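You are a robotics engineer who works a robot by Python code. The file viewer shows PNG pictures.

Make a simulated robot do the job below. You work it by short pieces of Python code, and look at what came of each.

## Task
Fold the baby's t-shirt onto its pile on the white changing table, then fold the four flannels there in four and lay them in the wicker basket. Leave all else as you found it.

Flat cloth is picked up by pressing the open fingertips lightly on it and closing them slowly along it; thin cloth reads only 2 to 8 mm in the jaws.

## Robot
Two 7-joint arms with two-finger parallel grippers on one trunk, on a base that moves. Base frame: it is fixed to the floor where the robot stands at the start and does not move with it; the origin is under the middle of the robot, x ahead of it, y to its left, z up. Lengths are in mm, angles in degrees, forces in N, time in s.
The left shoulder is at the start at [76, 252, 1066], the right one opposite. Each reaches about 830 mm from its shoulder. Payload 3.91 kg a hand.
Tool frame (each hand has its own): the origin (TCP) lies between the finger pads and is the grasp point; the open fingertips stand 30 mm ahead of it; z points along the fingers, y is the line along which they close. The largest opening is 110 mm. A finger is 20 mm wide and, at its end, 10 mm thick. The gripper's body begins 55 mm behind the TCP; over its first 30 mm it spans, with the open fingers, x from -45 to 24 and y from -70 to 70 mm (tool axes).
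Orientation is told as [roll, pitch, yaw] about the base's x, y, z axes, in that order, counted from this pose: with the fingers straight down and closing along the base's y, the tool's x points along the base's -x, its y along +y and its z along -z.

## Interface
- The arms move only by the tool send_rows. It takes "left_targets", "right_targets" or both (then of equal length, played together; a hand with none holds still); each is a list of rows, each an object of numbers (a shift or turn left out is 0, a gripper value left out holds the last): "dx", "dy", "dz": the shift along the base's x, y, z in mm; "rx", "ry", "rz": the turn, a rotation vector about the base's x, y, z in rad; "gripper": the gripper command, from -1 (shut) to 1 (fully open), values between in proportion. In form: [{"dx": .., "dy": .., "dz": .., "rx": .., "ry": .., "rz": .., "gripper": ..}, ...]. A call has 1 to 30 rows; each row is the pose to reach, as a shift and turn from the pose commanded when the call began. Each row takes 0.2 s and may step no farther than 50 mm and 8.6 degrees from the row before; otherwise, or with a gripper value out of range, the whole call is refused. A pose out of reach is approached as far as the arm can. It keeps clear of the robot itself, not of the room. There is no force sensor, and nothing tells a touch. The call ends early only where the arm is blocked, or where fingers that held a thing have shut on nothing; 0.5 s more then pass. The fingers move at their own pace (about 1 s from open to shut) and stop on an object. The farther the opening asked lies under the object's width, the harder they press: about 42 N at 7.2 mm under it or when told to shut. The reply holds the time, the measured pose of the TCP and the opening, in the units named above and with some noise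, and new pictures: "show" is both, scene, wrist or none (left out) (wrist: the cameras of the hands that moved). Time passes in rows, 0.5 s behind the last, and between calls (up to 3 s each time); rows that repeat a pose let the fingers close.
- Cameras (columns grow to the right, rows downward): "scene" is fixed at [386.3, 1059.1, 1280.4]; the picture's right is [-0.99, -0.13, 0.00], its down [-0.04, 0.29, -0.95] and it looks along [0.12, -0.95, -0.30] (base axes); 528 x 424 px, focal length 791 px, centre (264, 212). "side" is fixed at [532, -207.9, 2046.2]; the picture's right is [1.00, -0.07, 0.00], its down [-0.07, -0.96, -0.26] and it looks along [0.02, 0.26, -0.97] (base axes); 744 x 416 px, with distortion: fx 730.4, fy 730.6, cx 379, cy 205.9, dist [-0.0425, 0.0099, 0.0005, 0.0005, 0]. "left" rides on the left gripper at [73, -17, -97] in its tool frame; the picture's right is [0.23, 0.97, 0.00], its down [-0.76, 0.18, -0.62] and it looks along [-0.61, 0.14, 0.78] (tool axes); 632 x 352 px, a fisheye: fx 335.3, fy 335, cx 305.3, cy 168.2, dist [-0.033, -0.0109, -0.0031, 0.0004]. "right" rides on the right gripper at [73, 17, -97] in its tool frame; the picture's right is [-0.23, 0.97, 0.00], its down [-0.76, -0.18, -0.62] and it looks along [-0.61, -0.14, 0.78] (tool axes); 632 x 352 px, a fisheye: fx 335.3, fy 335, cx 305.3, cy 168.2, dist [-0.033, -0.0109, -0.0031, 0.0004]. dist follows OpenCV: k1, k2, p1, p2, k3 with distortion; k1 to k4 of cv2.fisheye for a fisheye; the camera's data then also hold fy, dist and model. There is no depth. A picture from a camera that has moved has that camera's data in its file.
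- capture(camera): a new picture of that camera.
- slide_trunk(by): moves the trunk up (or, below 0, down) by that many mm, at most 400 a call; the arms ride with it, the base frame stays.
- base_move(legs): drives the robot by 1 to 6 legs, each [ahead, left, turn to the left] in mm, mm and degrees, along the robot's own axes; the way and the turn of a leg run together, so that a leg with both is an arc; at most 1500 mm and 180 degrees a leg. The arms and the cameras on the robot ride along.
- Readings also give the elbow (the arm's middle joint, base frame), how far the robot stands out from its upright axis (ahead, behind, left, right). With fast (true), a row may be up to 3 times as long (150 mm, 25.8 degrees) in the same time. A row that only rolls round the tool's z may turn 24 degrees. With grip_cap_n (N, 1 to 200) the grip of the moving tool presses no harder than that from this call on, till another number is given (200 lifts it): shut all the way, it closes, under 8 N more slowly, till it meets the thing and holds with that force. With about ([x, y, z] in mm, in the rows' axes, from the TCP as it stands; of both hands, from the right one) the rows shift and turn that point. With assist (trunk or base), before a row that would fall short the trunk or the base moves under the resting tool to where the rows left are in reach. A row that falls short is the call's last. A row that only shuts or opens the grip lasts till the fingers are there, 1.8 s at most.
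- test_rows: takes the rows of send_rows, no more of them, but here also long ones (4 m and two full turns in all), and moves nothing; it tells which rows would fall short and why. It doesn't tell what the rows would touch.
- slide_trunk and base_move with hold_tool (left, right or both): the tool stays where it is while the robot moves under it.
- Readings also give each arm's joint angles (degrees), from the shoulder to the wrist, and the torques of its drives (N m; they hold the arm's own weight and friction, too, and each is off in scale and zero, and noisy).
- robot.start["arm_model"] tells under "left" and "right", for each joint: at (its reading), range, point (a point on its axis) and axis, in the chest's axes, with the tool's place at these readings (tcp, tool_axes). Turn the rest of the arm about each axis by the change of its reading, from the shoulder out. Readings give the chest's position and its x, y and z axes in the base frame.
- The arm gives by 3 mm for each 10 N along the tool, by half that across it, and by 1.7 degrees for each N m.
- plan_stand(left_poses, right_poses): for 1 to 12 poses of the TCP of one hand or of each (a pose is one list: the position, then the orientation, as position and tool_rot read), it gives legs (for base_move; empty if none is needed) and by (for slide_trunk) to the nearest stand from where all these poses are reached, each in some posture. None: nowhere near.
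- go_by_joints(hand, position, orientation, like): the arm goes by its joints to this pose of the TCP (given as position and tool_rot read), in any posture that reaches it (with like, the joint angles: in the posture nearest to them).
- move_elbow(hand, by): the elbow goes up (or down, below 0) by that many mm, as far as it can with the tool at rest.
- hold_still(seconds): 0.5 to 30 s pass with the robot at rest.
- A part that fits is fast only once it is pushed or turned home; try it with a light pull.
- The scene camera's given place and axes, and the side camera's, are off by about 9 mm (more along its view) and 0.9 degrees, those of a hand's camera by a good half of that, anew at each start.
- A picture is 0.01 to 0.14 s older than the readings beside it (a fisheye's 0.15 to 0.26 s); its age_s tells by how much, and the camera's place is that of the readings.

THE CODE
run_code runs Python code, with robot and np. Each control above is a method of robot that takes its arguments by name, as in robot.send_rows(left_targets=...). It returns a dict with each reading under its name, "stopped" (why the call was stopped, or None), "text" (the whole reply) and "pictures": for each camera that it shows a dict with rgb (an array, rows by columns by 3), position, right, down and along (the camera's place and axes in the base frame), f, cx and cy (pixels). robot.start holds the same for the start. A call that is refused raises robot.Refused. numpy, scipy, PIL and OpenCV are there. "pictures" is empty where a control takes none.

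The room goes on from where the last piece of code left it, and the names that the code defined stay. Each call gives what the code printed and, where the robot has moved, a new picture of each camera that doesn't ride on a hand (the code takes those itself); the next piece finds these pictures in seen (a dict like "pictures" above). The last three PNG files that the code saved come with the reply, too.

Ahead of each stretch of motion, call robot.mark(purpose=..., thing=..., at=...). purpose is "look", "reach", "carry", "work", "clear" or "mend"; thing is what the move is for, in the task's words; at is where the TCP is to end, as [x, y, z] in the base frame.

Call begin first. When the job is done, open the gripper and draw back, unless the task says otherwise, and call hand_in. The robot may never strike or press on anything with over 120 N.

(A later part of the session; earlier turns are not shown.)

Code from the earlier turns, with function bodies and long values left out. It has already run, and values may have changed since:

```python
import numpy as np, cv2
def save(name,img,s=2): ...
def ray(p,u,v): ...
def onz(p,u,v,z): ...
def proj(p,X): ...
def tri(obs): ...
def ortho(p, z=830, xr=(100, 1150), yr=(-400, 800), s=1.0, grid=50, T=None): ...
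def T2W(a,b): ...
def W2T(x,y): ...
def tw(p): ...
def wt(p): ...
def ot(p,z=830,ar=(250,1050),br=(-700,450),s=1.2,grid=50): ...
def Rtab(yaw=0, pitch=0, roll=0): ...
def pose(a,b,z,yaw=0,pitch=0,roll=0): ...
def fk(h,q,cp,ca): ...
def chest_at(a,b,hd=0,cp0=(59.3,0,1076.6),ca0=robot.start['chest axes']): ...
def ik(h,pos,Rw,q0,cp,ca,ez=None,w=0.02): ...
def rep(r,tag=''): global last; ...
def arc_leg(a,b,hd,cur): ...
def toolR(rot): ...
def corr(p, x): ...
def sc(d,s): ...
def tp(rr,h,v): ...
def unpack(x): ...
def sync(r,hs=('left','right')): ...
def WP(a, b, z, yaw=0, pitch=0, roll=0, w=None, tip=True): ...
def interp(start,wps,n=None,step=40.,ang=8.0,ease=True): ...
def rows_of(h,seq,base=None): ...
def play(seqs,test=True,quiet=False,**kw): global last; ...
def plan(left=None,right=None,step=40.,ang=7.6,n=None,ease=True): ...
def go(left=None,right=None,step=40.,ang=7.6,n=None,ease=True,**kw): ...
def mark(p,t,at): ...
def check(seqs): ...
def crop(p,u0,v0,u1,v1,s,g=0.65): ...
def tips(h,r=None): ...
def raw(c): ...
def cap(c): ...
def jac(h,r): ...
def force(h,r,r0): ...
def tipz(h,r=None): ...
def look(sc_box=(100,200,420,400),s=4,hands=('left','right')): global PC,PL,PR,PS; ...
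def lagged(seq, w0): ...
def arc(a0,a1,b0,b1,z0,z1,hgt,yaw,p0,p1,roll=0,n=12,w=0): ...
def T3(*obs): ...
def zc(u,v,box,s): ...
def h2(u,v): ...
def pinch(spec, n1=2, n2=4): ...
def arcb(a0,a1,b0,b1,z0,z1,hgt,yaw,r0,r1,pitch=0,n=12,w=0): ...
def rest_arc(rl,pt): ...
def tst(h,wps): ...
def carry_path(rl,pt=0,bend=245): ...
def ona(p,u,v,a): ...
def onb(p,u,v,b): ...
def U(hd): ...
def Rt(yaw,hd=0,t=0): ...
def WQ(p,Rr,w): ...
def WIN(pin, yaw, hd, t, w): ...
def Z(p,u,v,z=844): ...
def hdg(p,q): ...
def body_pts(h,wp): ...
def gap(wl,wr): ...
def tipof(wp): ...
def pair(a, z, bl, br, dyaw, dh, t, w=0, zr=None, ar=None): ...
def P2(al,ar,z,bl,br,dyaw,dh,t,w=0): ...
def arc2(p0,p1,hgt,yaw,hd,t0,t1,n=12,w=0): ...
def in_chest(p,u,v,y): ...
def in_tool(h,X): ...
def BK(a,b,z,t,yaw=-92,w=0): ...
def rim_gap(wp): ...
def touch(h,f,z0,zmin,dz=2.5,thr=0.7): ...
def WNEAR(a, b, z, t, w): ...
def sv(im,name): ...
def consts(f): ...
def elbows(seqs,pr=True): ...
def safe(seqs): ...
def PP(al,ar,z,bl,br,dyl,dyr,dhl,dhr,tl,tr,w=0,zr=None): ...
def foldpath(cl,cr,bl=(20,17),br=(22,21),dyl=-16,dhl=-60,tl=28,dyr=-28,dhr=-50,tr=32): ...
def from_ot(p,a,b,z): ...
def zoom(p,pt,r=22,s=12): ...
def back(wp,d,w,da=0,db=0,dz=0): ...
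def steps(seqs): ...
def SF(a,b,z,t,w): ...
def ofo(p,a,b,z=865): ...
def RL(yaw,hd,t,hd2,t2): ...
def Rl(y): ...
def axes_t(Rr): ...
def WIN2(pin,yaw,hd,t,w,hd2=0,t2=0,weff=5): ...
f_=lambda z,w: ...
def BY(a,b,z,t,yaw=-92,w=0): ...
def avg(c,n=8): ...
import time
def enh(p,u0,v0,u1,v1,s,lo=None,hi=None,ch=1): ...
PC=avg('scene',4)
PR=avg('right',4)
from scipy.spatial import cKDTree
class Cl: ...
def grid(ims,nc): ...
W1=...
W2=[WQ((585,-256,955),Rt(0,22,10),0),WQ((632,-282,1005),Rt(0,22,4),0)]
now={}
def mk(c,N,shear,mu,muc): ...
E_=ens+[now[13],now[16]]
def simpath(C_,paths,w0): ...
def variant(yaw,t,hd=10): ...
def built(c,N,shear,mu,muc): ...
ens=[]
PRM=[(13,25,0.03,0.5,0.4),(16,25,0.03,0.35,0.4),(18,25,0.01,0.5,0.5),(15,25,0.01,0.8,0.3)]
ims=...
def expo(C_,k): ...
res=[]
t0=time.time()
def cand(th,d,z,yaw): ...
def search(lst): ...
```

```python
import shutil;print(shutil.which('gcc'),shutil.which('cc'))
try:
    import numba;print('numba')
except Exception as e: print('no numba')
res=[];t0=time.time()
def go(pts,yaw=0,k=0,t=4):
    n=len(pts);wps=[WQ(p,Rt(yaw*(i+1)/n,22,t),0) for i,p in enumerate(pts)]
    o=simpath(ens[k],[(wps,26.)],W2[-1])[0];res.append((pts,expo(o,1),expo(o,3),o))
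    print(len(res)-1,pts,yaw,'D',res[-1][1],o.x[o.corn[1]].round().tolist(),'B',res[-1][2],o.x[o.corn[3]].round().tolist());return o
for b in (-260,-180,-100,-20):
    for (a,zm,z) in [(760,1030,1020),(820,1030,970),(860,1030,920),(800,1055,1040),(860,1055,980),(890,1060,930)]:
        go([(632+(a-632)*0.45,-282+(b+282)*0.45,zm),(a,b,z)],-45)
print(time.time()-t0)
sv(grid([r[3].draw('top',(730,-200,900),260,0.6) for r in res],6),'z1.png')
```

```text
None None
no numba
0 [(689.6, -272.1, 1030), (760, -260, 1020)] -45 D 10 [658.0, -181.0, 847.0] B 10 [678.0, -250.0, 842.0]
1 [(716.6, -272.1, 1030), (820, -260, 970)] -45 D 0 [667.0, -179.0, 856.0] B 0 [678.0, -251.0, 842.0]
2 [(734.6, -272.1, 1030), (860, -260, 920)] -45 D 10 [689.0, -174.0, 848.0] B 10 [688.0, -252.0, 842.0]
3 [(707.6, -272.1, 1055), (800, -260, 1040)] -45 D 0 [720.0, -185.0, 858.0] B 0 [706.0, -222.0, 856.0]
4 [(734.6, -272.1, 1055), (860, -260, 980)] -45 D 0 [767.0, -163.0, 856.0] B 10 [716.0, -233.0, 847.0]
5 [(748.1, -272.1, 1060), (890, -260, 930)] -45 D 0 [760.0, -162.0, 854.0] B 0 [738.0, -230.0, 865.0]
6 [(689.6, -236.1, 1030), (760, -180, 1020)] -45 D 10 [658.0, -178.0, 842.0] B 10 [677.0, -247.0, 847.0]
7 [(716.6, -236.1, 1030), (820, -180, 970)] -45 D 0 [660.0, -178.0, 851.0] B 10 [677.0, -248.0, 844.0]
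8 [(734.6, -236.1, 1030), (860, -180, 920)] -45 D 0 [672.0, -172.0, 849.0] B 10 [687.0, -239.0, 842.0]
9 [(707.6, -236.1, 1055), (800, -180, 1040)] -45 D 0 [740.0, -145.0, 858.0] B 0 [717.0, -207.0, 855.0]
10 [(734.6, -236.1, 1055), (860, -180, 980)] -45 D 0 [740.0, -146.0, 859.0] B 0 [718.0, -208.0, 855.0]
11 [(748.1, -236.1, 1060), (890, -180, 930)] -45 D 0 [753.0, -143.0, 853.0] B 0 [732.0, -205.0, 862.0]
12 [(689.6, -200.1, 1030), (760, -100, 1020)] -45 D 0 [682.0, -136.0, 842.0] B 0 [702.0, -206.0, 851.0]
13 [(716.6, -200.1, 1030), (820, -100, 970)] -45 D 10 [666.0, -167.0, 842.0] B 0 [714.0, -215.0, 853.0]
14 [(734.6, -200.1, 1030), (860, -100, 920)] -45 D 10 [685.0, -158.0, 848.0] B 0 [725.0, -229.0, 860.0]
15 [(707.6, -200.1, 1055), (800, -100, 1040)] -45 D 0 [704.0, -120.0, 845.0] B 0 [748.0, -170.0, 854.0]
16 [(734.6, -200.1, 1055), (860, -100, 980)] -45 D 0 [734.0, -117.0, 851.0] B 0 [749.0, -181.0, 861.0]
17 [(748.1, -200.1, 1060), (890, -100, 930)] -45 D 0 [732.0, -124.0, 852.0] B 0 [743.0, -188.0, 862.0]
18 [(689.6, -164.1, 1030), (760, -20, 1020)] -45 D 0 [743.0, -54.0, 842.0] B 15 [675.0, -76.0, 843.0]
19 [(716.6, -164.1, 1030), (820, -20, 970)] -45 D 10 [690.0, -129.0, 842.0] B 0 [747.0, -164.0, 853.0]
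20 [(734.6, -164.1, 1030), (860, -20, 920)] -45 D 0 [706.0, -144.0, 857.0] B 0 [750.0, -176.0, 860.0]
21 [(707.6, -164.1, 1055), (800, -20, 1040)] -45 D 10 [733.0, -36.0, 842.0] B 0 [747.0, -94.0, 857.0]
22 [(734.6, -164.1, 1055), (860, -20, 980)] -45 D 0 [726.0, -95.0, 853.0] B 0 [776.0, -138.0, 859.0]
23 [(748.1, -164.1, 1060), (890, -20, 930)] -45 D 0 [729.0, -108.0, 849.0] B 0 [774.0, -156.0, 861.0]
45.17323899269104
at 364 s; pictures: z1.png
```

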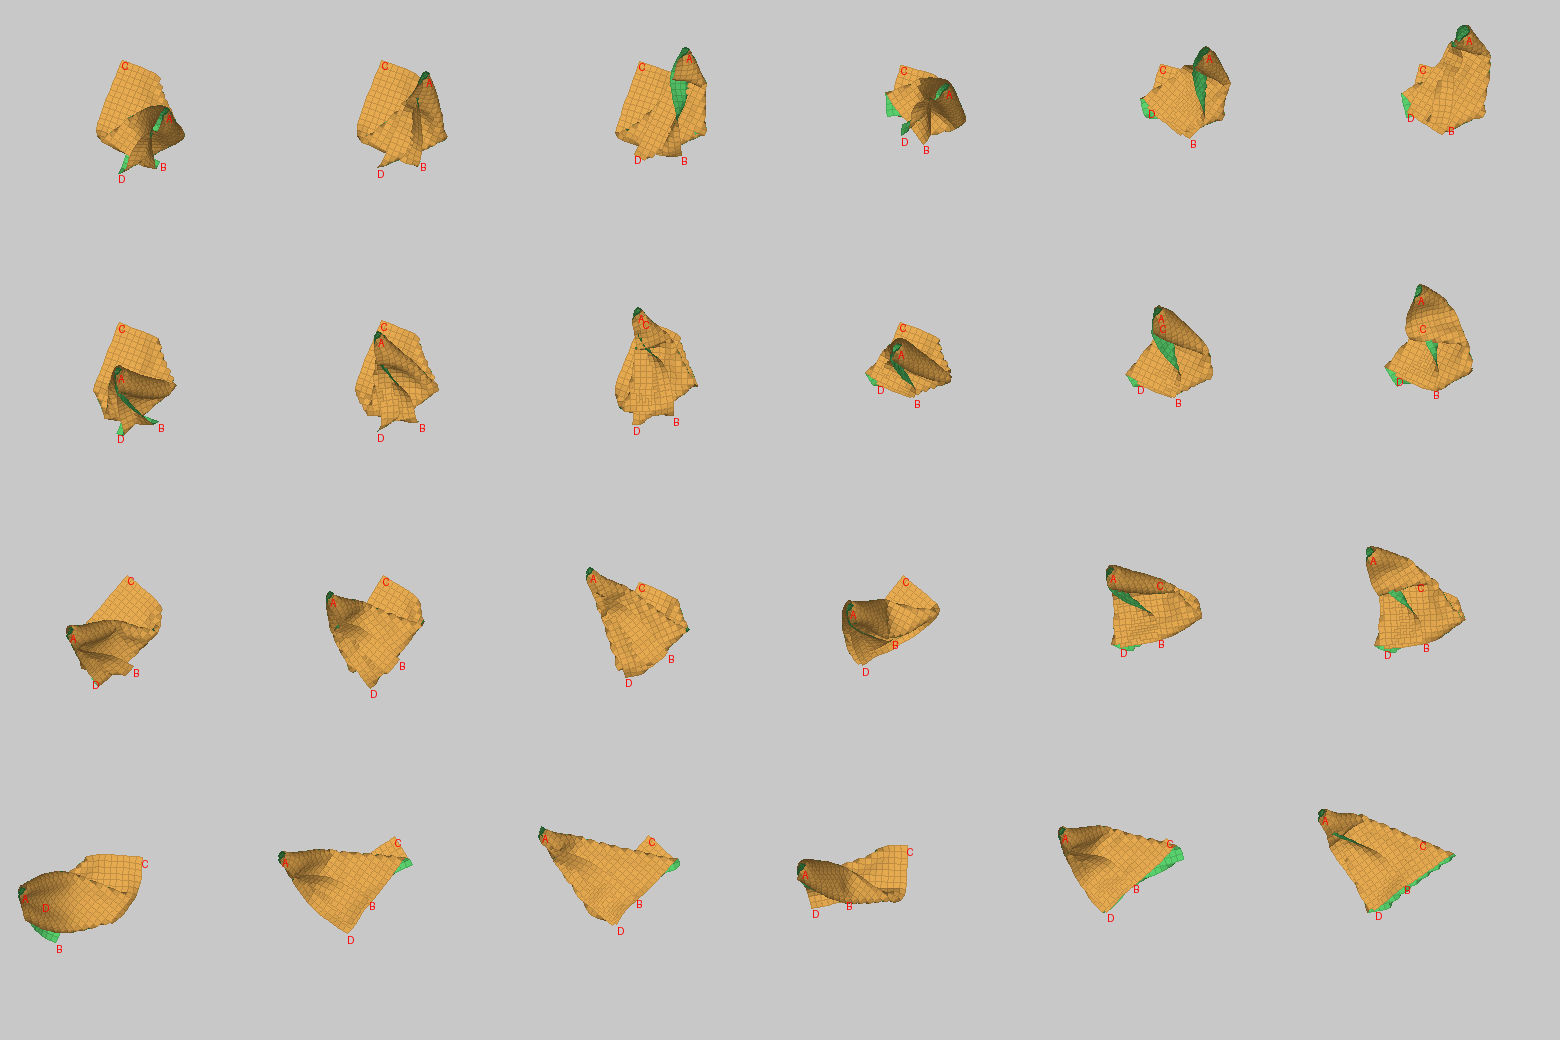

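```python
rng=np.random.default_rng(1)
def rnd():
    p=np.array([632,-282,1005.]);pts=[]
    for i in range(rng.integers(2,4)):
        while True:
            q=np.array([rng.uniform(560,860),rng.uniform(-330,60),rng.choice([rng.uniform(930,1070),rng.uniform(1000,1060)])])
            if 70<np.linalg.norm(q-p)<300:break
        pts.append(q);p=q
    pts[-1][2]=rng.uniform(900,1000)
    return [tuple(int(v) for v in q) for q in pts],int(rng.choice([0,-45,-90,-135]))
def ev(arg,k=0):
    pts,yaw=arg;n=len(pts);wps=[WQ(p,Rt(yaw*(i+1)/n,22,4),0) for i,p in enumerate(pts)]
    o=simpath(ens[k],[(wps,34.)],W2[-1])[0];return (arg,expo(o,1),expo(o,3),o.x.copy())
RS=[]
import threading
def worker(T):
    t0=time.time()
    while time.time()-t0<T: RS.append(ev(rnd()))
worker(170)
print(len(RS))
def show(RS,n=12):
    o=ens[0].copy();ims=[]
    for r in sorted(RS,key=lambda r:-max(r[1],r[2]))[:n]:
        o.x=r[3];print(r[0],'D',r[1],o.x[o.corn[1]].round().tolist(),'B',r[2],o.x[o.corn[3]].round().tolist());ims.append(o.draw('top',(700,-150,900),300,0.6))
    sv(grid(ims,4),'z1.png')
show(RS)
```

```text
63
([(837, -70, 952), (749, -181, 1024), (666, -118, 969)], -135) D 42 [646.0, -221.0, 842.0] B 0 [710.0, -195.0, 842.0]
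([(708, -249, 990), (711, 32, 962), (705, -22, 986)], -45) D 33 [626.0, -136.0, 842.0] B 0 [706.0, -138.0, 849.0]
([(654, -207, 1058), (797, -33, 968)], -45) D 10 [657.0, -121.0, 842.0] B 23 [653.0, -87.0, 842.0]
([(828, -223, 1023), (625, -192, 1014), (791, 40, 934)], 0) D 23 [635.0, -74.0, 842.0] B 0 [658.0, -77.0, 847.0]
([(791, -287, 1062), (701, -100, 993)], 0) D 0 [713.0, -209.0, 842.0] B 23 [659.0, -210.0, 842.0]
([(668, -114, 1000), (776, -176, 926)], -135) D 0 [663.0, -158.0, 842.0] B 21 [663.0, -232.0, 842.0]
([(631, -17, 1048), (680, -154, 997)], 0) D 21 [667.0, -20.0, 842.0] B 10 [601.0, -45.0, 843.0]
([(785, -272, 1040), (816, 5, 1028), (562, -78, 928)], -45) D 15 [720.0, -28.0, 842.0] B 0 [661.0, -35.0, 842.0]
([(784, -157, 959), (651, 59, 960)], 0) D 15 [632.0, -115.0, 842.0] B 0 [685.0, -97.0, 849.0]
([(846, -253, 1059), (836, -25, 938)], 0) D 15 [748.0, -141.0, 842.0] B 0 [762.0, -152.0, 849.0]
([(741, -231, 1055), (693, -305, 930)], 0) D 15 [654.0, -185.0, 842.0] B 0 [681.0, -244.0, 842.0]
([(845, -273, 1018), (786, -120, 930)], 0) D 0 [724.0, -161.0, 856.0] B 10 [721.0, -237.0, 842.0]
at 364 s; pictures: z1.png
```

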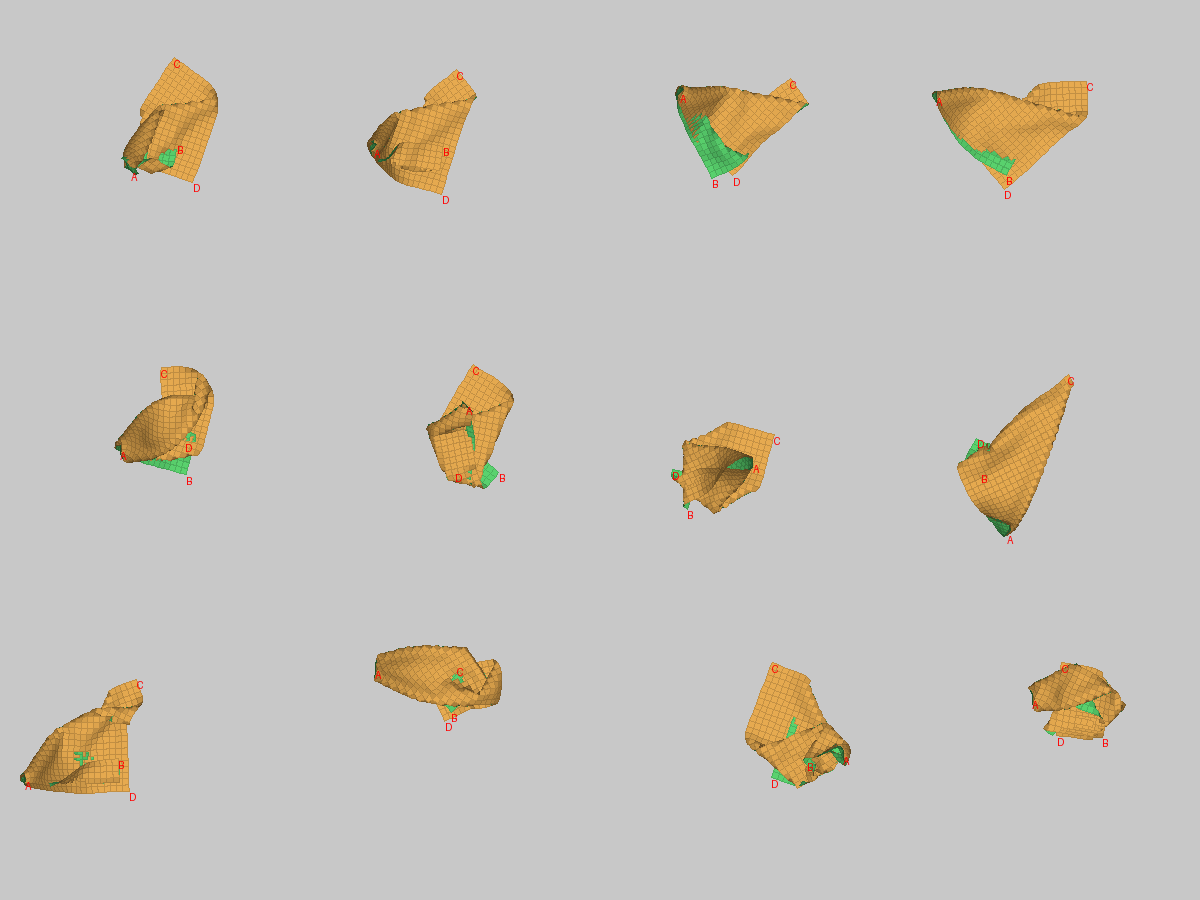

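```python
def fin(C_,k=1):
    i=C_.corn[k];du=np.linalg.norm(C_.uv-C_.uv[i],axis=1);x=C_.x
    n=np.where(du<32)[0];far=np.where(du>75)[0]
    other=far[np.linalg.norm(C_.uv[far]-C_.uv[i],axis=1)>110]
    cl=np.linalg.norm(x[n,None]-x[None,other],axis=2).min()
    c=x[n].mean(0);u,s_,vt=np.linalg.svd(x[n]-c);dg=(c-x[i]);dg/=np.linalg.norm(dg)
    return 'tip %s diag hd %d el %d normal el %d clear %d'%(x[i].round().tolist(),np.degrees(np.arctan2(dg[1],dg[0])),np.degrees(np.arcsin(dg[2])),abs(np.degrees(np.arcsin(vt[2,2]))),cl)
ims=[];t0=time.time();FS={}
for tgt,yaw in [((745,-260,1030),-45),((770,-250,1025),-90),((740,-220,1045),-70)]:
    for k in range(4):
        wps=[WQ((632+(tgt[0]-632)*.45,-282+(tgt[1]+282)*.45,max(1030,tgt[2]-5)),Rt(yaw/2,22,4),0),WQ(tgt,Rt(yaw,22,4),0)]
        o=simpath(ens[k],[(wps,26.)],W2[-1])[0];FS[tgt,k]=o;print(tgt,yaw,k,fin(o),'| B',fin(o,3))
        ims+=[o.draw('top',(730,-220,900),260,0.9),o.draw('front',(730,-220,930),260,0.9)]
sv(grid(ims,8),'z1.png');print(time.time()-t0)
```

```text
(745, -260, 1030) -45 0 tip [658.0, -181.0, 847.0] diag hd -49 el 17 normal el 26 clear 7 | B tip [678.0, -250.0, 842.0] diag hd 101 el 28 normal el 37 clear 6
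(745, -260, 1030) -45 1 tip [650.0, -189.0, 848.0] diag hd -50 el 16 normal el 34 clear 8 | B tip [669.0, -254.0, 842.0] diag hd 90 el 36 normal el 27 clear 6
(745, -260, 1030) -45 2 tip [660.0, -178.0, 847.0] diag hd -57 el 14 normal el 43 clear 7 | B tip [677.0, -246.0, 842.0] diag hd 97 el 29 normal el 40 clear 6
(745, -260, 1030) -45 3 tip [662.0, -173.0, 847.0] diag hd -57 el 15 normal el 39 clear 7 | B tip [678.0, -242.0, 842.0] diag hd 96 el 27 normal el 40 clear 7
(770, -250, 1025) -90 0 tip [706.0, -169.0, 847.0] diag hd -89 el 25 normal el 63 clear 7 | B tip [670.0, -228.0, 846.0] diag hd 20 el 28 normal el 35 clear 5
(770, -250, 1025) -90 1 tip [682.0, -172.0, 857.0] diag hd -71 el 2 normal el 52 clear 7 | B tip [674.0, -250.0, 845.0] diag hd 75 el 37 normal el 0 clear 8
(770, -250, 1025) -90 2 tip [662.0, -176.0, 849.0] diag hd -55 el 15 normal el 33 clear 7 | B tip [676.0, -244.0, 842.0] diag hd 87 el 34 normal el 27 clear 7
(770, -250, 1025) -90 3 tip [682.0, -163.0, 854.0] diag hd -69 el 2 normal el 41 clear 8 | B tip [677.0, -240.0, 844.0] diag hd 74 el 34 normal el 10 clear 7
(740, -220, 1045) -70 0 tip [658.0, -179.0, 847.0] diag hd -42 el 24 normal el 9 clear 8 | B tip [680.0, -249.0, 847.0] diag hd 82 el 33 normal el 3 clear 8
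(740, -220, 1045) -70 1 tip [651.0, -185.0, 849.0] diag hd -42 el 22 normal el 12 clear 9 | B tip [676.0, -254.0, 849.0] diag hd 86 el 31 normal el 0 clear 9
(740, -220, 1045) -70 2 tip [661.0, -176.0, 848.0] diag hd -53 el 21 normal el 32 clear 8 | B tip [677.0, -244.0, 848.0] diag hd 81 el 29 normal el 12 clear 7
(740, -220, 1045) -70 3 tip [663.0, -172.0, 848.0] diag hd -52 el 20 normal el 30 clear 7 | B tip [676.0, -240.0, 847.0] diag hd 77 el 30 normal el 11 clear 7
19.327829837799072
at 364 s; pictures: none, as the robot has not moved
```

```python
ims=[]
for tgt in [(745,-260,1030),(740,-220,1045)]:
    for k in (1,2):
        o=FS[tgt,k];ims+=[o.draw(v,(710,-220,900),380,1.9) for v in('top','front','left')]
sv(grid(ims,3),'z1.png')
for p in [(672,-195,852)]:
  for yaw,hd,t in [(135,-45,25),(135,-45,35),(135,-45,50),(-45,-45,35),(-45,-45,50),(315,-45,35)]:
    w1=WQ((p[0]-30,p[1]+30,900),Rt(yaw,hd,t),20);w2=WQ(p,Rt(yaw,hd,t),20)
    tt=robot.test_rows(left_targets=rows_of('left',[w1,w2]))['text']
    print(p,yaw,hd,t,tt[:200].replace('\n',' '),'gap',round(gap(w2,WQ((745,-245,1038),Rt(-55,22,4),0))))
```

```text
(672, -195, 852) 135 -45 25 left hand would fall short: row 2 (row 2: the arm would meet the robot's body; short by 20.0 mm and 0.0 degrees; no clear posture reaches the last pose from here; it does with the base -71.0 mm ahead  gap 48
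(672, -195, 852) 135 -45 35 every row is in reach gap 72
(672, -195, 852) 135 -45 50 every row is in reach gap 111
(672, -195, 852) -45 -45 35 every row is in reach gap 110
(672, -195, 852) -45 -45 50 every row is in reach gap 140
(672, -195, 852) 315 -45 35 every row is in reach gap 110
at 364 s; pictures: scene, side, z1.png
```

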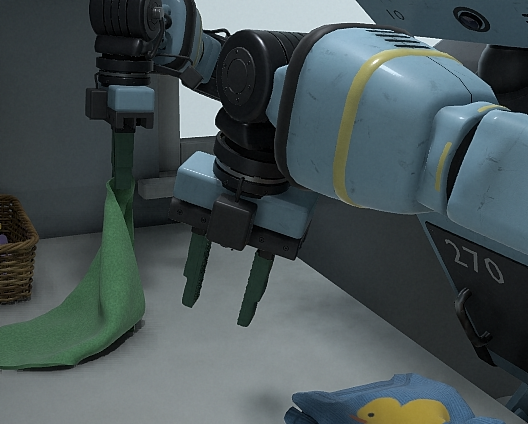

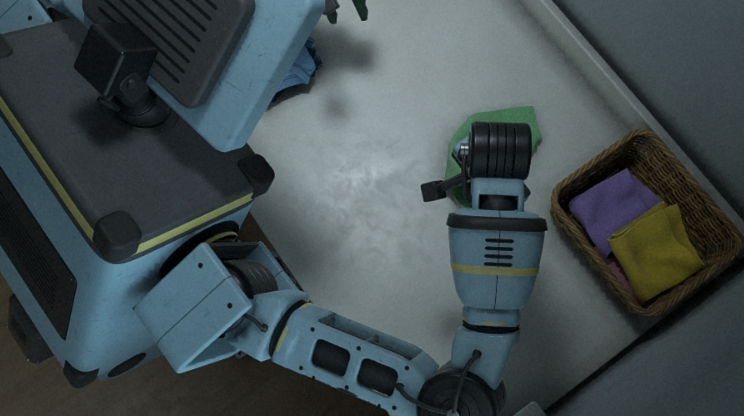

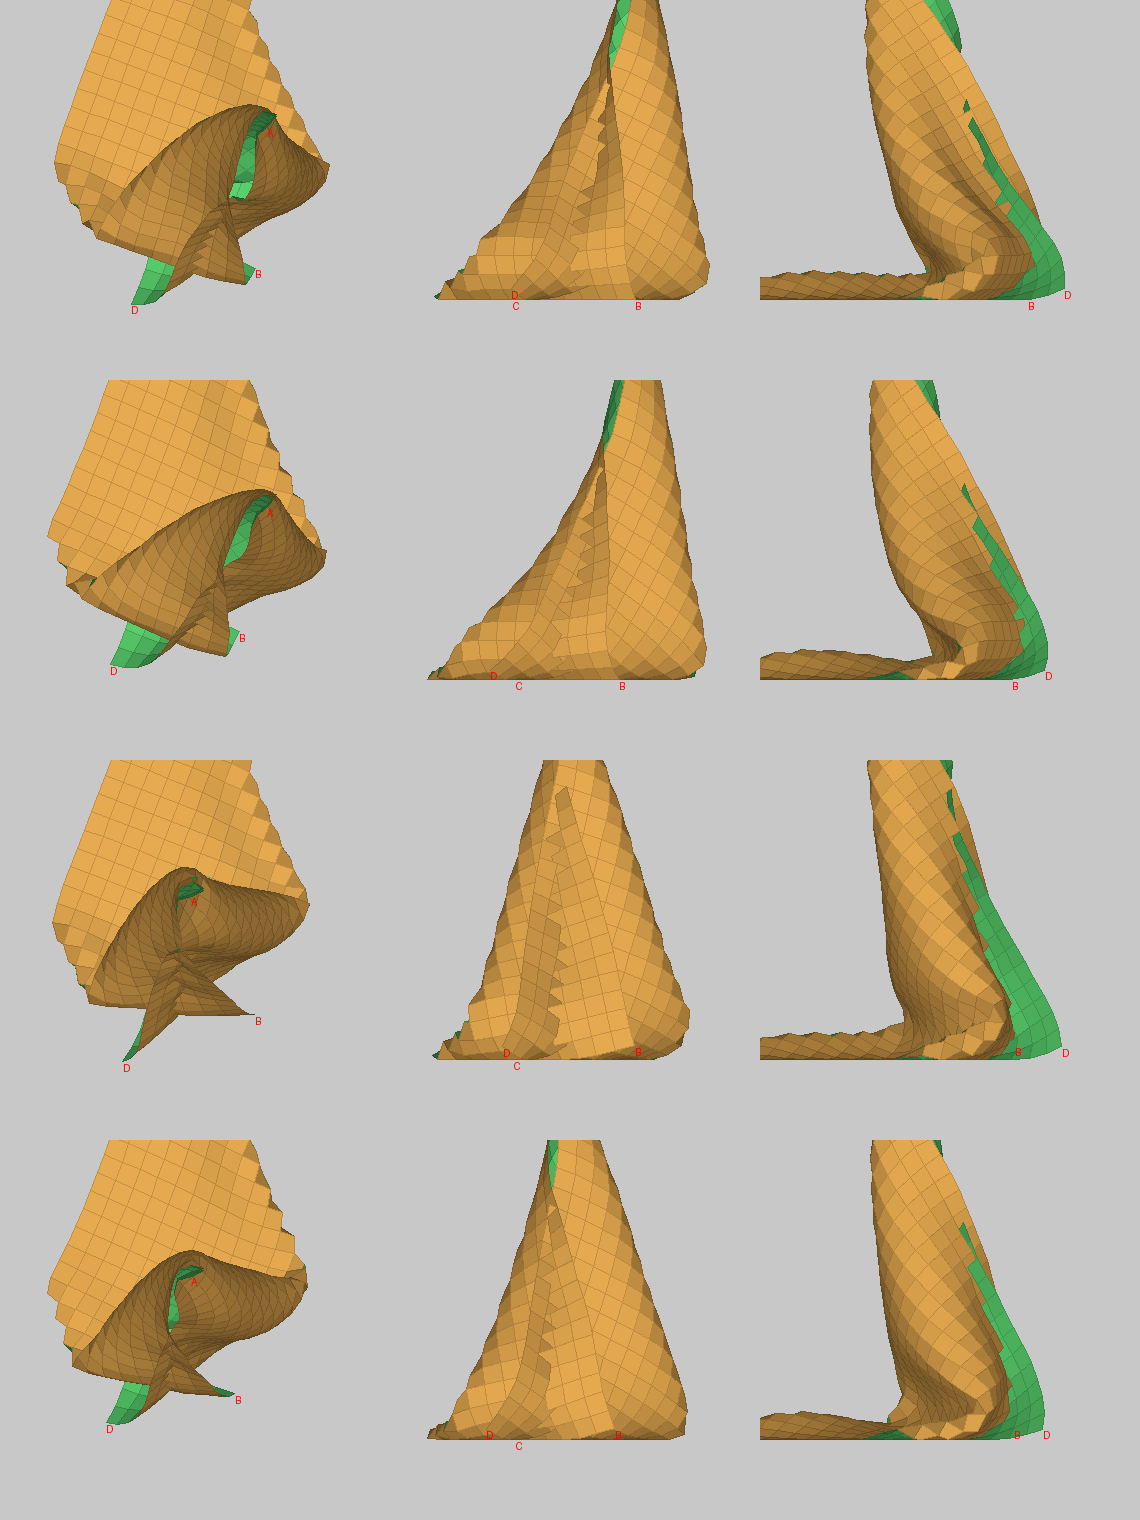

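```python
def run2(s,seq,w0,dtrow=0.2,settle=0.6,damp=4.,dt=4e-4,T=5.0):
    fr=[s.frame(w) for w in [w0]+list(seq)];G=[p+s.gl@M.T for p,M in fr]
    n=int((len(seq)*dtrow+settle)/dt);x,v=s.x,s.v;N=s.N;NN=N*N
    for it in range(n):
        t=min(it*dt/dtrow,len(seq));k=min(int(t),max(len(seq)-1,0));gp=G[k]+(G[min(k+1,len(G)-1)]-G[k])*(t-k)
        if it%8==0:
            P=cKDTree(x).query_pairs(s.h*1.1,output_type='ndarray')
            P=P[np.abs(s.uv[P[:,0]]-s.uv[P[:,1]]).sum(1)>s.h*2.1]
            I=np.r_[P[:,0],P[:,1]];J=np.r_[P[:,1],P[:,0]]
            if len(I):
                X=x.reshape(N,N,3);nr=np.cross(np.gradient(X,axis=0),np.gradient(X,axis=1)).reshape(-1,3);nr/=np.linalg.norm(nr,axis=1)[:,None]+1e-9
                d=x[I]-x[J];u_=nr[J];dn=(d*u_).sum(1);tt=np.sqrt(np.maximum((d*d).sum(1)-dn*dn,0))
                wgt=np.clip(1.6*(1-tt/(0.85*s.h)),0,1);m=(wgt>0)&(abs(dn)<T+2)
                I,J,u_,wgt=I[m],J[m],u_[m]*np.sign(dn[m])[:,None],wgt[m]
        d=s.D@x;l=np.sqrt(np.einsum('ij,ij->i',d,d));u=d/l[:,None]
        f=s.k*(l-s.L+6e-5*np.einsum('ij,ij->i',s.D@v,u))
        a=-(s.DT@(u*f[:,None]))-s.K@x-damp*v;a[:,2]-=9810
        if len(I):
            fn=2e5*wgt*np.maximum(T-np.einsum('ij,ij->i',x[I]-x[J],u_),0);w=v[I]-v[J];wn=np.einsum('ij,ij->i',w,u_);wt_=w-wn[:,None]*u_
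            F=u_*np.where(fn>0,np.maximum(fn-60*wgt*wn,0),0)[:,None]-wt_*np.minimum(s.muc*fn/(np.sqrt(np.einsum('ij,ij->i',wt_,wt_))+1e-6),200)[:,None]
            for c in range(3): a[:,c]+=np.bincount(I,F[:,c],NN)-np.bincount(J,F[:,c],NN)
        v+=a*dt
        pen=(842.3-x[:,2])/dt-v[:,2];m=pen>0
        if m.any():
            v[m,2]+=pen[m];sp_=np.hypot(v[m,0],v[m,1])+1e-9;v[m,:2]*=np.maximum(0,1-s.mu*pen[m]/sp_)[:,None]
        v[s.g]=np.clip((gp-x[s.g])/dt,-600,600);x+=v*dt
    return s
Cl.run=run2
ens=[];ims=[];t0=time.time()
PRM=[(13,25,0.03,0.5,0.4),(16,25,0.03,0.35,0.4),(18,25,0.02,0.35,0.6),(15,25,0.01,0.5,0.7)]
for prm in PRM:
    a,b=built(*prm);ens.append(b);print(prm,b.x[b.corn].round().tolist(),round(time.time()-t0))
    tgt=(740,-220,1045)
    o=simpath(b,[([WQ((680,-254,1040),Rt(-35,22,4),0),WQ(tgt,Rt(-70,22,4),0)],26.)],W2[-1])[0];print(fin(o),'|',fin(o,3))
    ims+=[b.draw('top',(710,-220,900),340,1.3)]+[o.draw(v,(710,-220,900),340,1.3) for v in('top','front','left')]
sv(grid(ims,4),'z1.png')
```

```text
(13, 25, 0.03, 0.5, 0.4) [[630.0, -283.0, 1032.0], [659.0, -176.0, 842.0], [846.0, -191.0, 842.0], [681.0, -246.0, 851.0]] 3
tip [652.0, -186.0, 846.0] diag hd -46 el 23 normal el 30 clear 6 | tip [674.0, -206.0, 853.0] diag hd 89 el 38 normal el 2 clear 6
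(16, 25, 0.03, 0.35, 0.4) [[630.0, -283.0, 1032.0], [657.0, -177.0, 842.0], [846.0, -200.0, 842.0], [675.0, -244.0, 851.0]] 7
tip [651.0, -182.0, 845.0] diag hd -46 el 25 normal el 23 clear 8 | tip [658.0, -184.0, 855.0] diag hd 59 el 42 normal el 16 clear 8
(18, 25, 0.02, 0.35, 0.6) [[630.0, -283.0, 1032.0], [660.0, -175.0, 842.0], [849.0, -200.0, 842.0], [676.0, -242.0, 851.0]] 12
tip [657.0, -177.0, 845.0] diag hd -52 el 23 normal el 31 clear 6 | tip [668.0, -185.0, 851.0] diag hd 81 el 48 normal el 9 clear 6
(15, 25, 0.01, 0.5, 0.7) [[630.0, -283.0, 1032.0], [660.0, -176.0, 842.0], [850.0, -190.0, 842.0], [676.0, -244.0, 851.0]] 16
tip [662.0, -177.0, 851.0] diag hd -56 el 12 normal el 37 clear 5 | tip [702.0, -222.0, 871.0] diag hd 143 el 3 normal el 3 clear 5
at 364 s; pictures: z1.png
```

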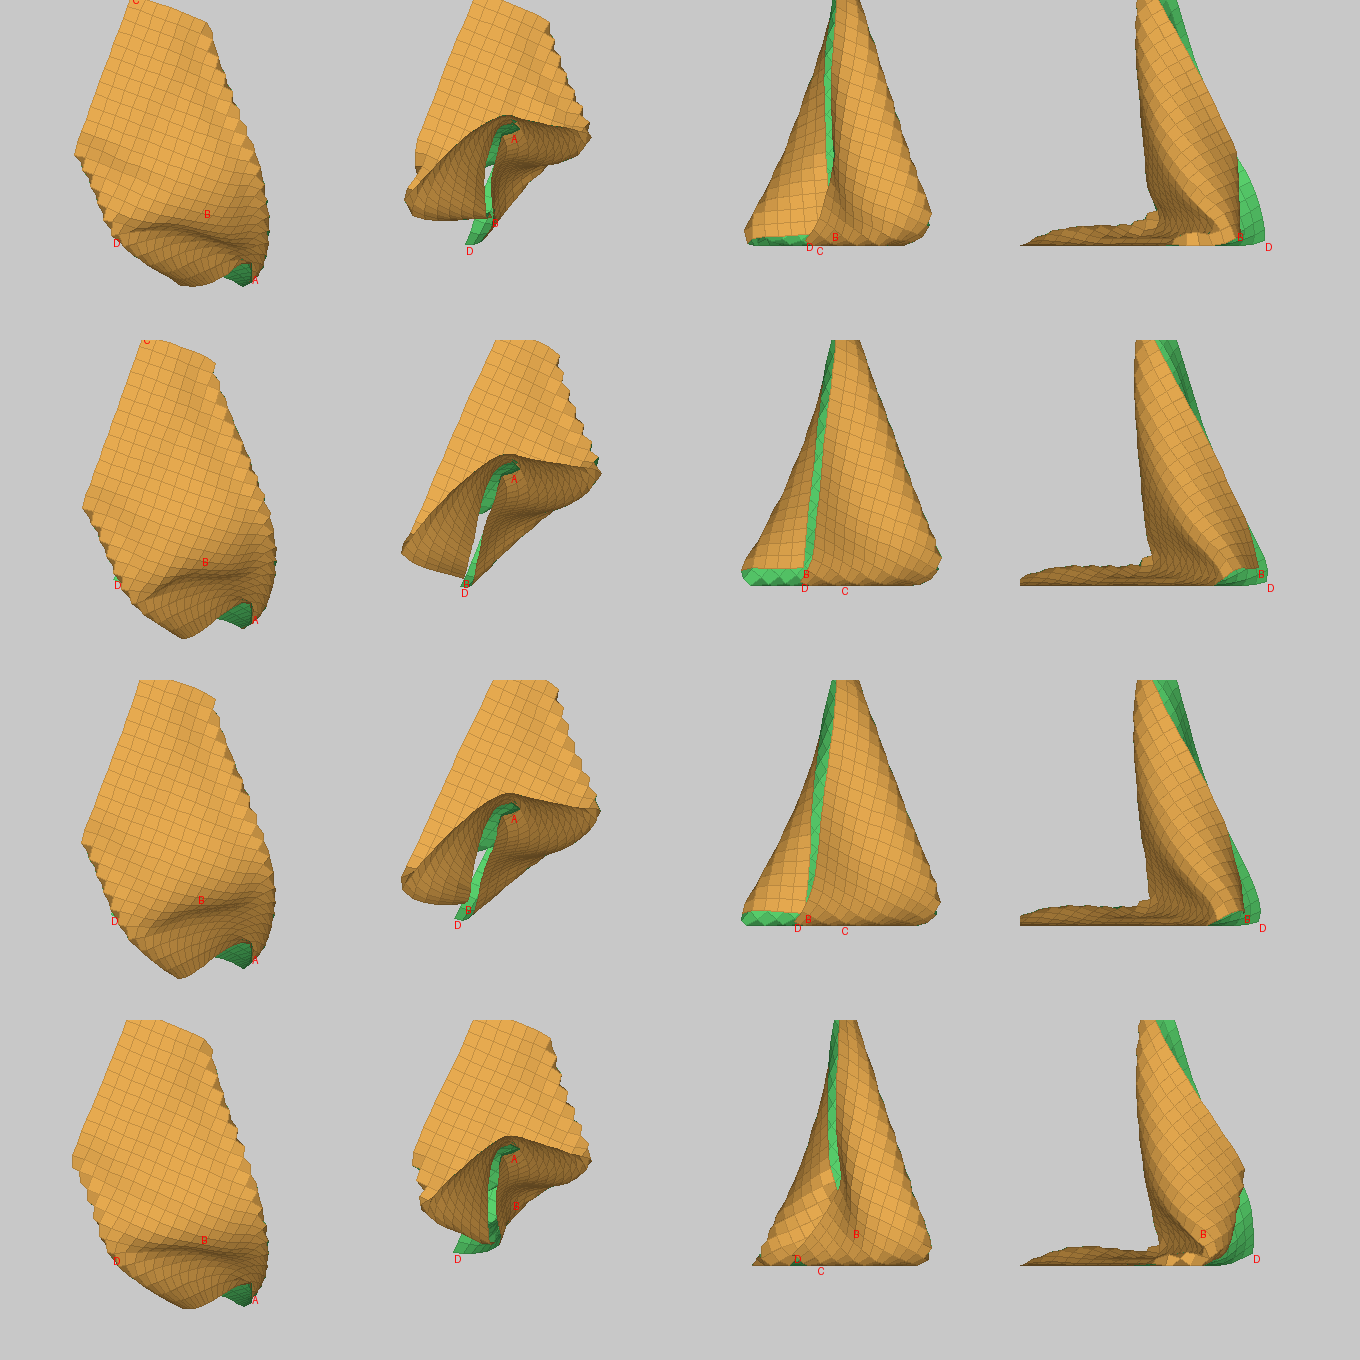

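```python
HG=[];Hh=WQ((700,-200,1180),Rt(0,22,0),0);ims=[]
for k in range(4):
    o=simpath(ens[k],[([WQ((670,-240,1110),Rt(0,22,2),0),Hh],30.)],W2[-1])[0];o.run([],Hh,settle=0.8,damp=8);HG.append(o);print(k,(o.x[o.corn]-[700,-200,0]).round().tolist())
    ims.append(o.draw('top',(700,-200,900),200,1.0))
LY={};t0=time.time()
def lay(k,th,d=330,z=905):
    p0=np.array([700,-200,1180.]);p1=np.r_[p0[:2]+d*U(th)[:2],z]
    o=simpath(HG[k],[([WQ(p1,Rt(0,22,0),0)],30.)],Hh)[0];LY[k,th,d]=o;return o
for th in range(0,360,45):
    row=[]
    for k in range(4):
        o=lay(k,th);row.append((expo(o,1),expo(o,3)));ims.append(o.draw('top',np.r_[np.array([700,-200])+170*U(th)[:2],900],200,0.48))
    print(th,row,round(time.time()-t0))
G=grid(ims,4);sv(G,'z1.png')
```

```text
0 [[-0.0, -0.0, 1207.0], [21.0, 48.0, 970.0], [13.0, -26.0, 842.0], [-7.0, 55.0, 971.0]]
1 [[-0.0, -0.0, 1207.0], [12.0, 72.0, 975.0], [10.0, -33.0, 842.0], [-22.0, 60.0, 974.0]]
2 [[-0.0, -0.0, 1207.0], [35.0, 56.0, 976.0], [8.0, -50.0, 842.0], [-38.0, 13.0, 972.0]]
3 [[-0.0, -0.0, 1207.0], [-47.0, 84.0, 982.0], [48.0, -44.0, 842.0], [-40.0, 67.0, 977.0]]
0 [(73, 0), (90, 0), (10, 0), (29, 0)] 10
45 [(0, 0), (0, 0), (0, 90), (0, 0)] 20
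90 [(0, 0), (0, 0), (0, 0), (0, 0)] 29
135 [(0, 0), (0, 0), (90, 0), (0, 0)] 38
180 [(0, 0), (0, 78), (0, 23), (0, 0)] 48
225 [(80, 0), (90, 0), (90, 0), (42, 0)] 58
270 [(0, 0), (0, 0), (0, 0), (90, 0)] 68
315 [(0, 15), (31, 0), (0, 0), (0, 90)] 78
at 364 s; pictures: z1.png
```

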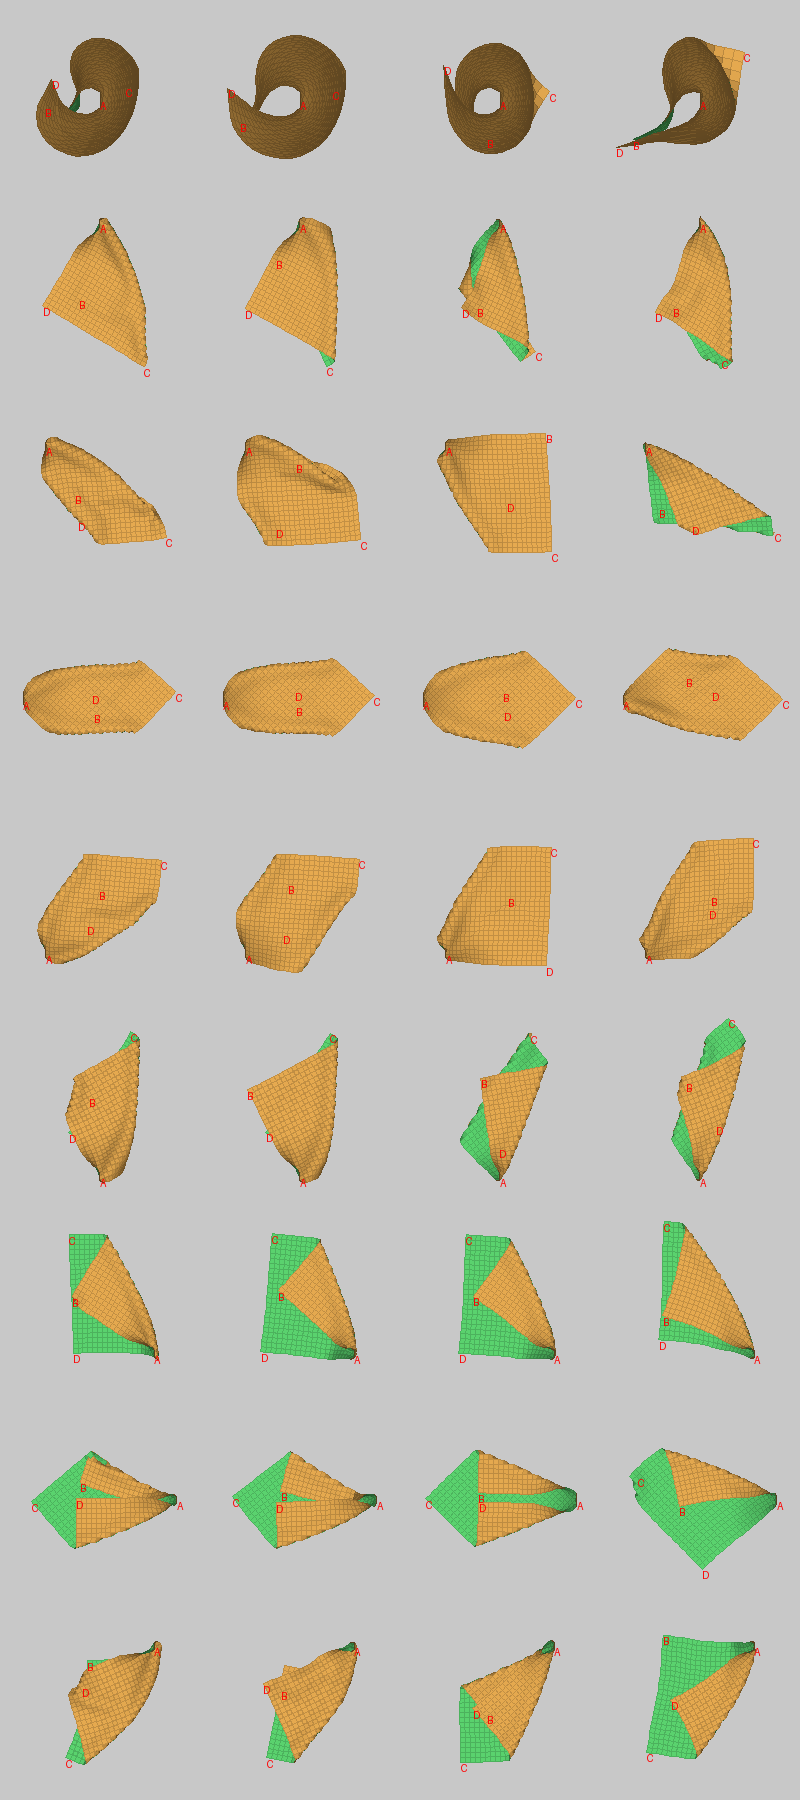

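```python
for p in [(760,-160,1185),(800,-150,1185),(760,-100,1185),(720,-60,1185),(780,-220,1185),(820,-200,1185)]:
    out=[]
    for t in (0,6,12,18,24):
        tt=robot.test_rows(right_targets=rows_of('right',[WQ((690,-230,1110),Rt(-20,10,t),0),WQ(p,Rt(-35,10,t),0)]))['text']
        out.append('ok' if 'every row' in tt else tt[tt.find('(row'):][7:75])
        if out[-1]=='ok':break
    print(p,'lean',t,out[-2:] )
for p,yaw,t in [((560,-235,905),-30,0),((530,-235,905),-30,0),((520,-250,905),-30,-8),((560,-260,905),-30,0)]:
    tt=robot.test_rows(right_targets=rows_of('right',[WQ(p,Rt(yaw,10,t),0)]))['text'];print(p,tt[:150])
```

```text
(760, -160, 1185) lean 0 ['ok']
(800, -150, 1185) lean 6 [' joint 6 at its end (1 is at the shoulder); short by 7.0 mm and 1.0 ', 'ok']
(760, -100, 1185) lean 0 ['ok']
(720, -60, 1185) lean 0 ['ok']
(780, -220, 1185) lean 0 ['ok']
(820, -200, 1185) lean 6 [' joint 6 at its end (1 is at the shoulder); short by 22.0 mm and 2.0', 'ok']
(560, -235, 905) every row is in reach
(530, -235, 905) every row is in reach
(520, -250, 905) every row is in reach
(560, -260, 905) every row is in reach
at 364 s; pictures: scene, side
```

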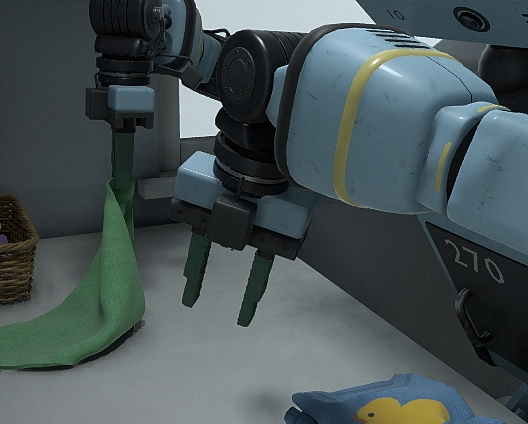

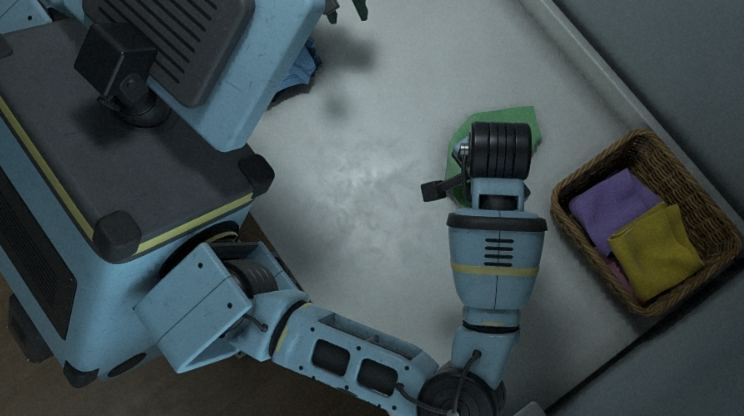

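```python
t0=time.time();ims=[];Sx=(775,-80,1195);HS={}
def upath(yaw): return [WQ((690,-215,1120),Rt(yaw/2,22,2),0),WQ(Sx,Rt(yaw,22,0),0)]
def dpath(yaw): return [WQ((553,-224,905),Rt(yaw,22,0),0)]
for yaw in (0,-12,-24,-36):
    row=[]
    for k in range(4):
        h_=simpath(ens[k],[(upath(yaw),32.)],W2[-1])[0];h_.run([],upath(yaw)[-1],settle=0.8,damp=8);HS[yaw,k]=h_
        o=simpath(h_,[(dpath(yaw),28.)],upath(yaw)[-1])[0]
        row.append((expo(o,1),o.x[o.corn[1]][:2].round().tolist()));ims+=[h_.draw('top',Sx,200,1.0),o.draw('top',(670,-130,900),200,0.5)]
    print(yaw,row,round(time.time()-t0))
sv(grid(ims,8),'z1.png')
```

```text
0 [(10, [607.0, -105.0]), (0, [616.0, -135.0]), (44, [537.0, -142.0]), (0, [636.0, -105.0])] 24
-12 [(21, [628.0, -49.0]), (0, [608.0, -123.0]), (60, [529.0, -130.0]), (87, [550.0, -88.0])] 46
-24 [(37, [633.0, -57.0]), (83, [520.0, -106.0]), (0, [603.0, -111.0]), (15, [644.0, -58.0])] 68
-36 [(0, [631.0, -127.0]), (90, [515.0, -87.0]), (37, [622.0, -58.0]), (15, [678.0, -60.0])] 89
at 364 s; pictures: z1.png
```

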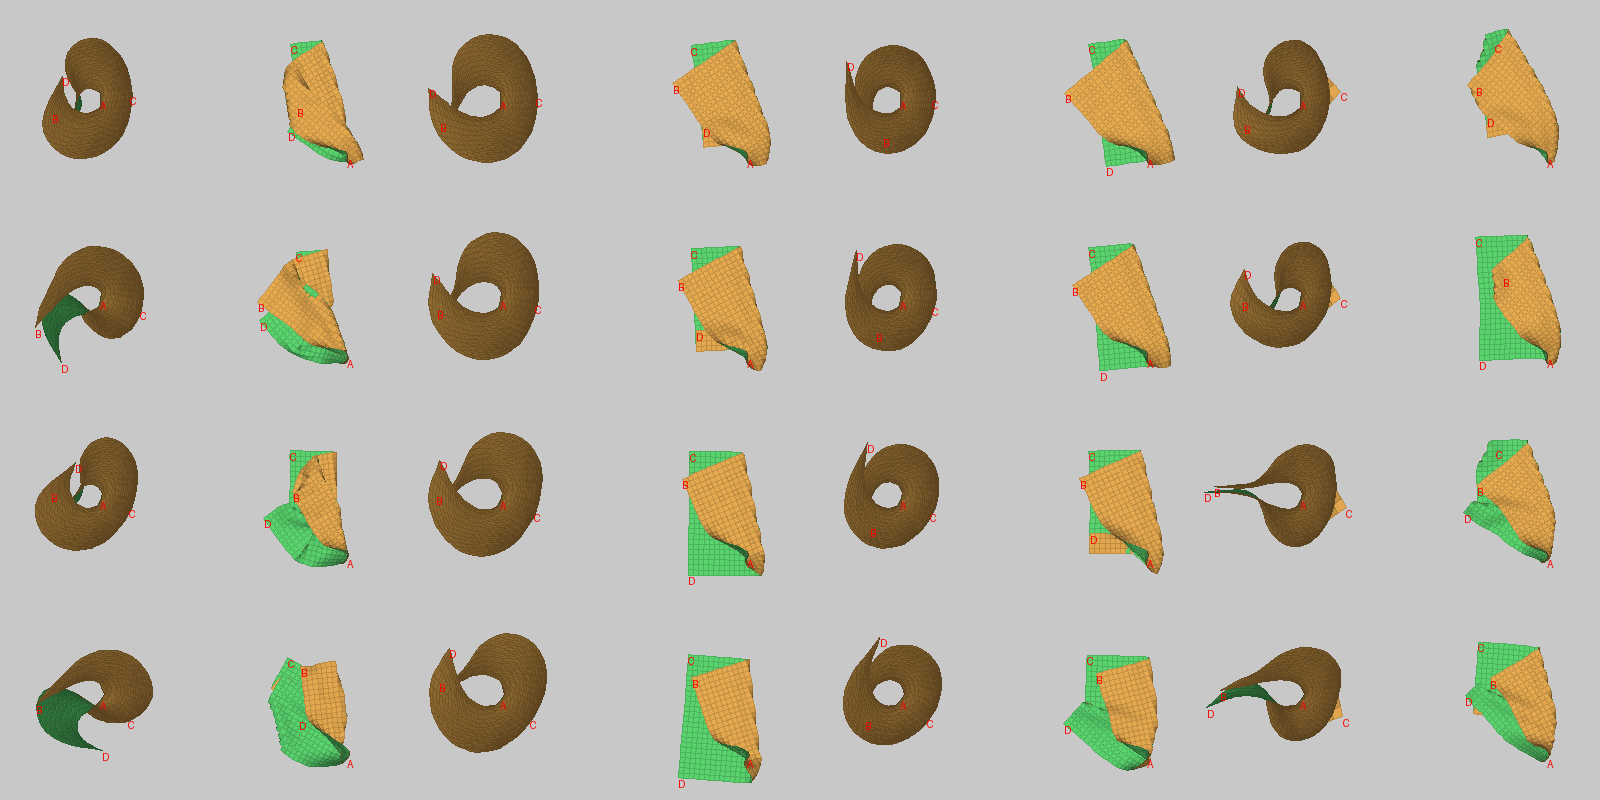

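```python
t0=time.time();ims=[]
def dp2(yaw,th,d,zs):
    u=U(th)[:2];return [WQ(np.r_[np.array(Sx[:2])+u*d*f,z],Rt(yaw,22,0),0) for f,z in zip((0.33,0.66,1),zs)]
for yaw in (-12,-24):
  for d,zs in [(340,(1098,1003,905)),(340,(1085,1010,945)),(340,(1120,1030,905))]:
    row=[]
    for k in range(4):
        o=simpath(HS[yaw,k],[(dp2(yaw,213,d,zs),30.)],upath(yaw)[-1])[0]
        row.append((expo(o,1),o.x[o.corn[1]][:2].round().tolist()));ims+=[o.draw('top',(630,-150,900),200,0.5)]
    print(yaw,d,zs,row,round(time.time()-t0))
sv(grid(ims,8),'z1.png')
for pin in [(540,-70,842.6),(520,-90,842.6),(560,-120,842.6),(500,-60,842.6),(600,-110,842.6)]:
    w1=WIN((pin[0],pin[1],900),40,-50,5,40);w2=WIN(pin,40,-50,5,40);w3=WIN(pin,40,-50,5,0)
    print(pin,robot.test_rows(left_targets=rows_of('left',[w1,w2,w3]))['text'][:140])
for p in [(490,-265,905),(490,-265,945)]:
  for t in (0,-10,-20):
    print(p,t,robot.test_rows(right_targets=rows_of('right',[WQ(p,Rt(-20,10,t),0)]))['text'][:140])
```

```text
-12 340 (1098, 1003, 905) [(21, [566.0, -76.0]), (0, [626.0, -115.0]), (90, [534.0, -78.0]), (88, [542.0, -76.0])] 11
-12 340 (1085, 1010, 945) [(21, [560.0, -96.0]), (0, [592.0, -109.0]), (90, [518.0, -86.0]), (72, [525.0, -80.0])] 21
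-12 340 (1120, 1030, 905) [(80, [507.0, -111.0]), (0, [608.0, -115.0]), (90, [519.0, -86.0]), (90, [535.0, -82.0])] 31
-24 340 (1098, 1003, 905) [(90, [530.0, -70.0]), (90, [523.0, -72.0]), (90, [525.0, -72.0]), (88, [537.0, -72.0])] 41
-24 340 (1085, 1010, 945) [(82, [522.0, -80.0]), (0, [625.0, -139.0]), (82, [513.0, -81.0]), (42, [548.0, -86.0])] 52
-24 340 (1120, 1030, 905) [(90, [515.0, -78.0]), (90, [508.0, -80.0]), (90, [517.0, -74.0]), (83, [527.0, -84.0])] 62
(540, -70, 842.6) every row is in reach
(520, -90, 842.6) every row is in reach
(560, -120, 842.6) every row is in reach
(500, -60, 842.6) every row is in reach
(600, -110, 842.6) every row is in reach
(490, -265, 905) 0 right hand would fall short: row 1 (row 1: joint 4 at its end (1 is at the shoulder); short by 6.0 mm and 1.0 degrees; the last pose is in r
(490, -265, 905) -10 every row is in reach
(490, -265, 905) -20 every row is in reach
(490, -265, 945) 0 every row is in reach
(490, -265, 945) -10 every row is in reach
(490, -265, 945) -20 every row is in reach
at 364 s; pictures: scene, side, z1.png
```

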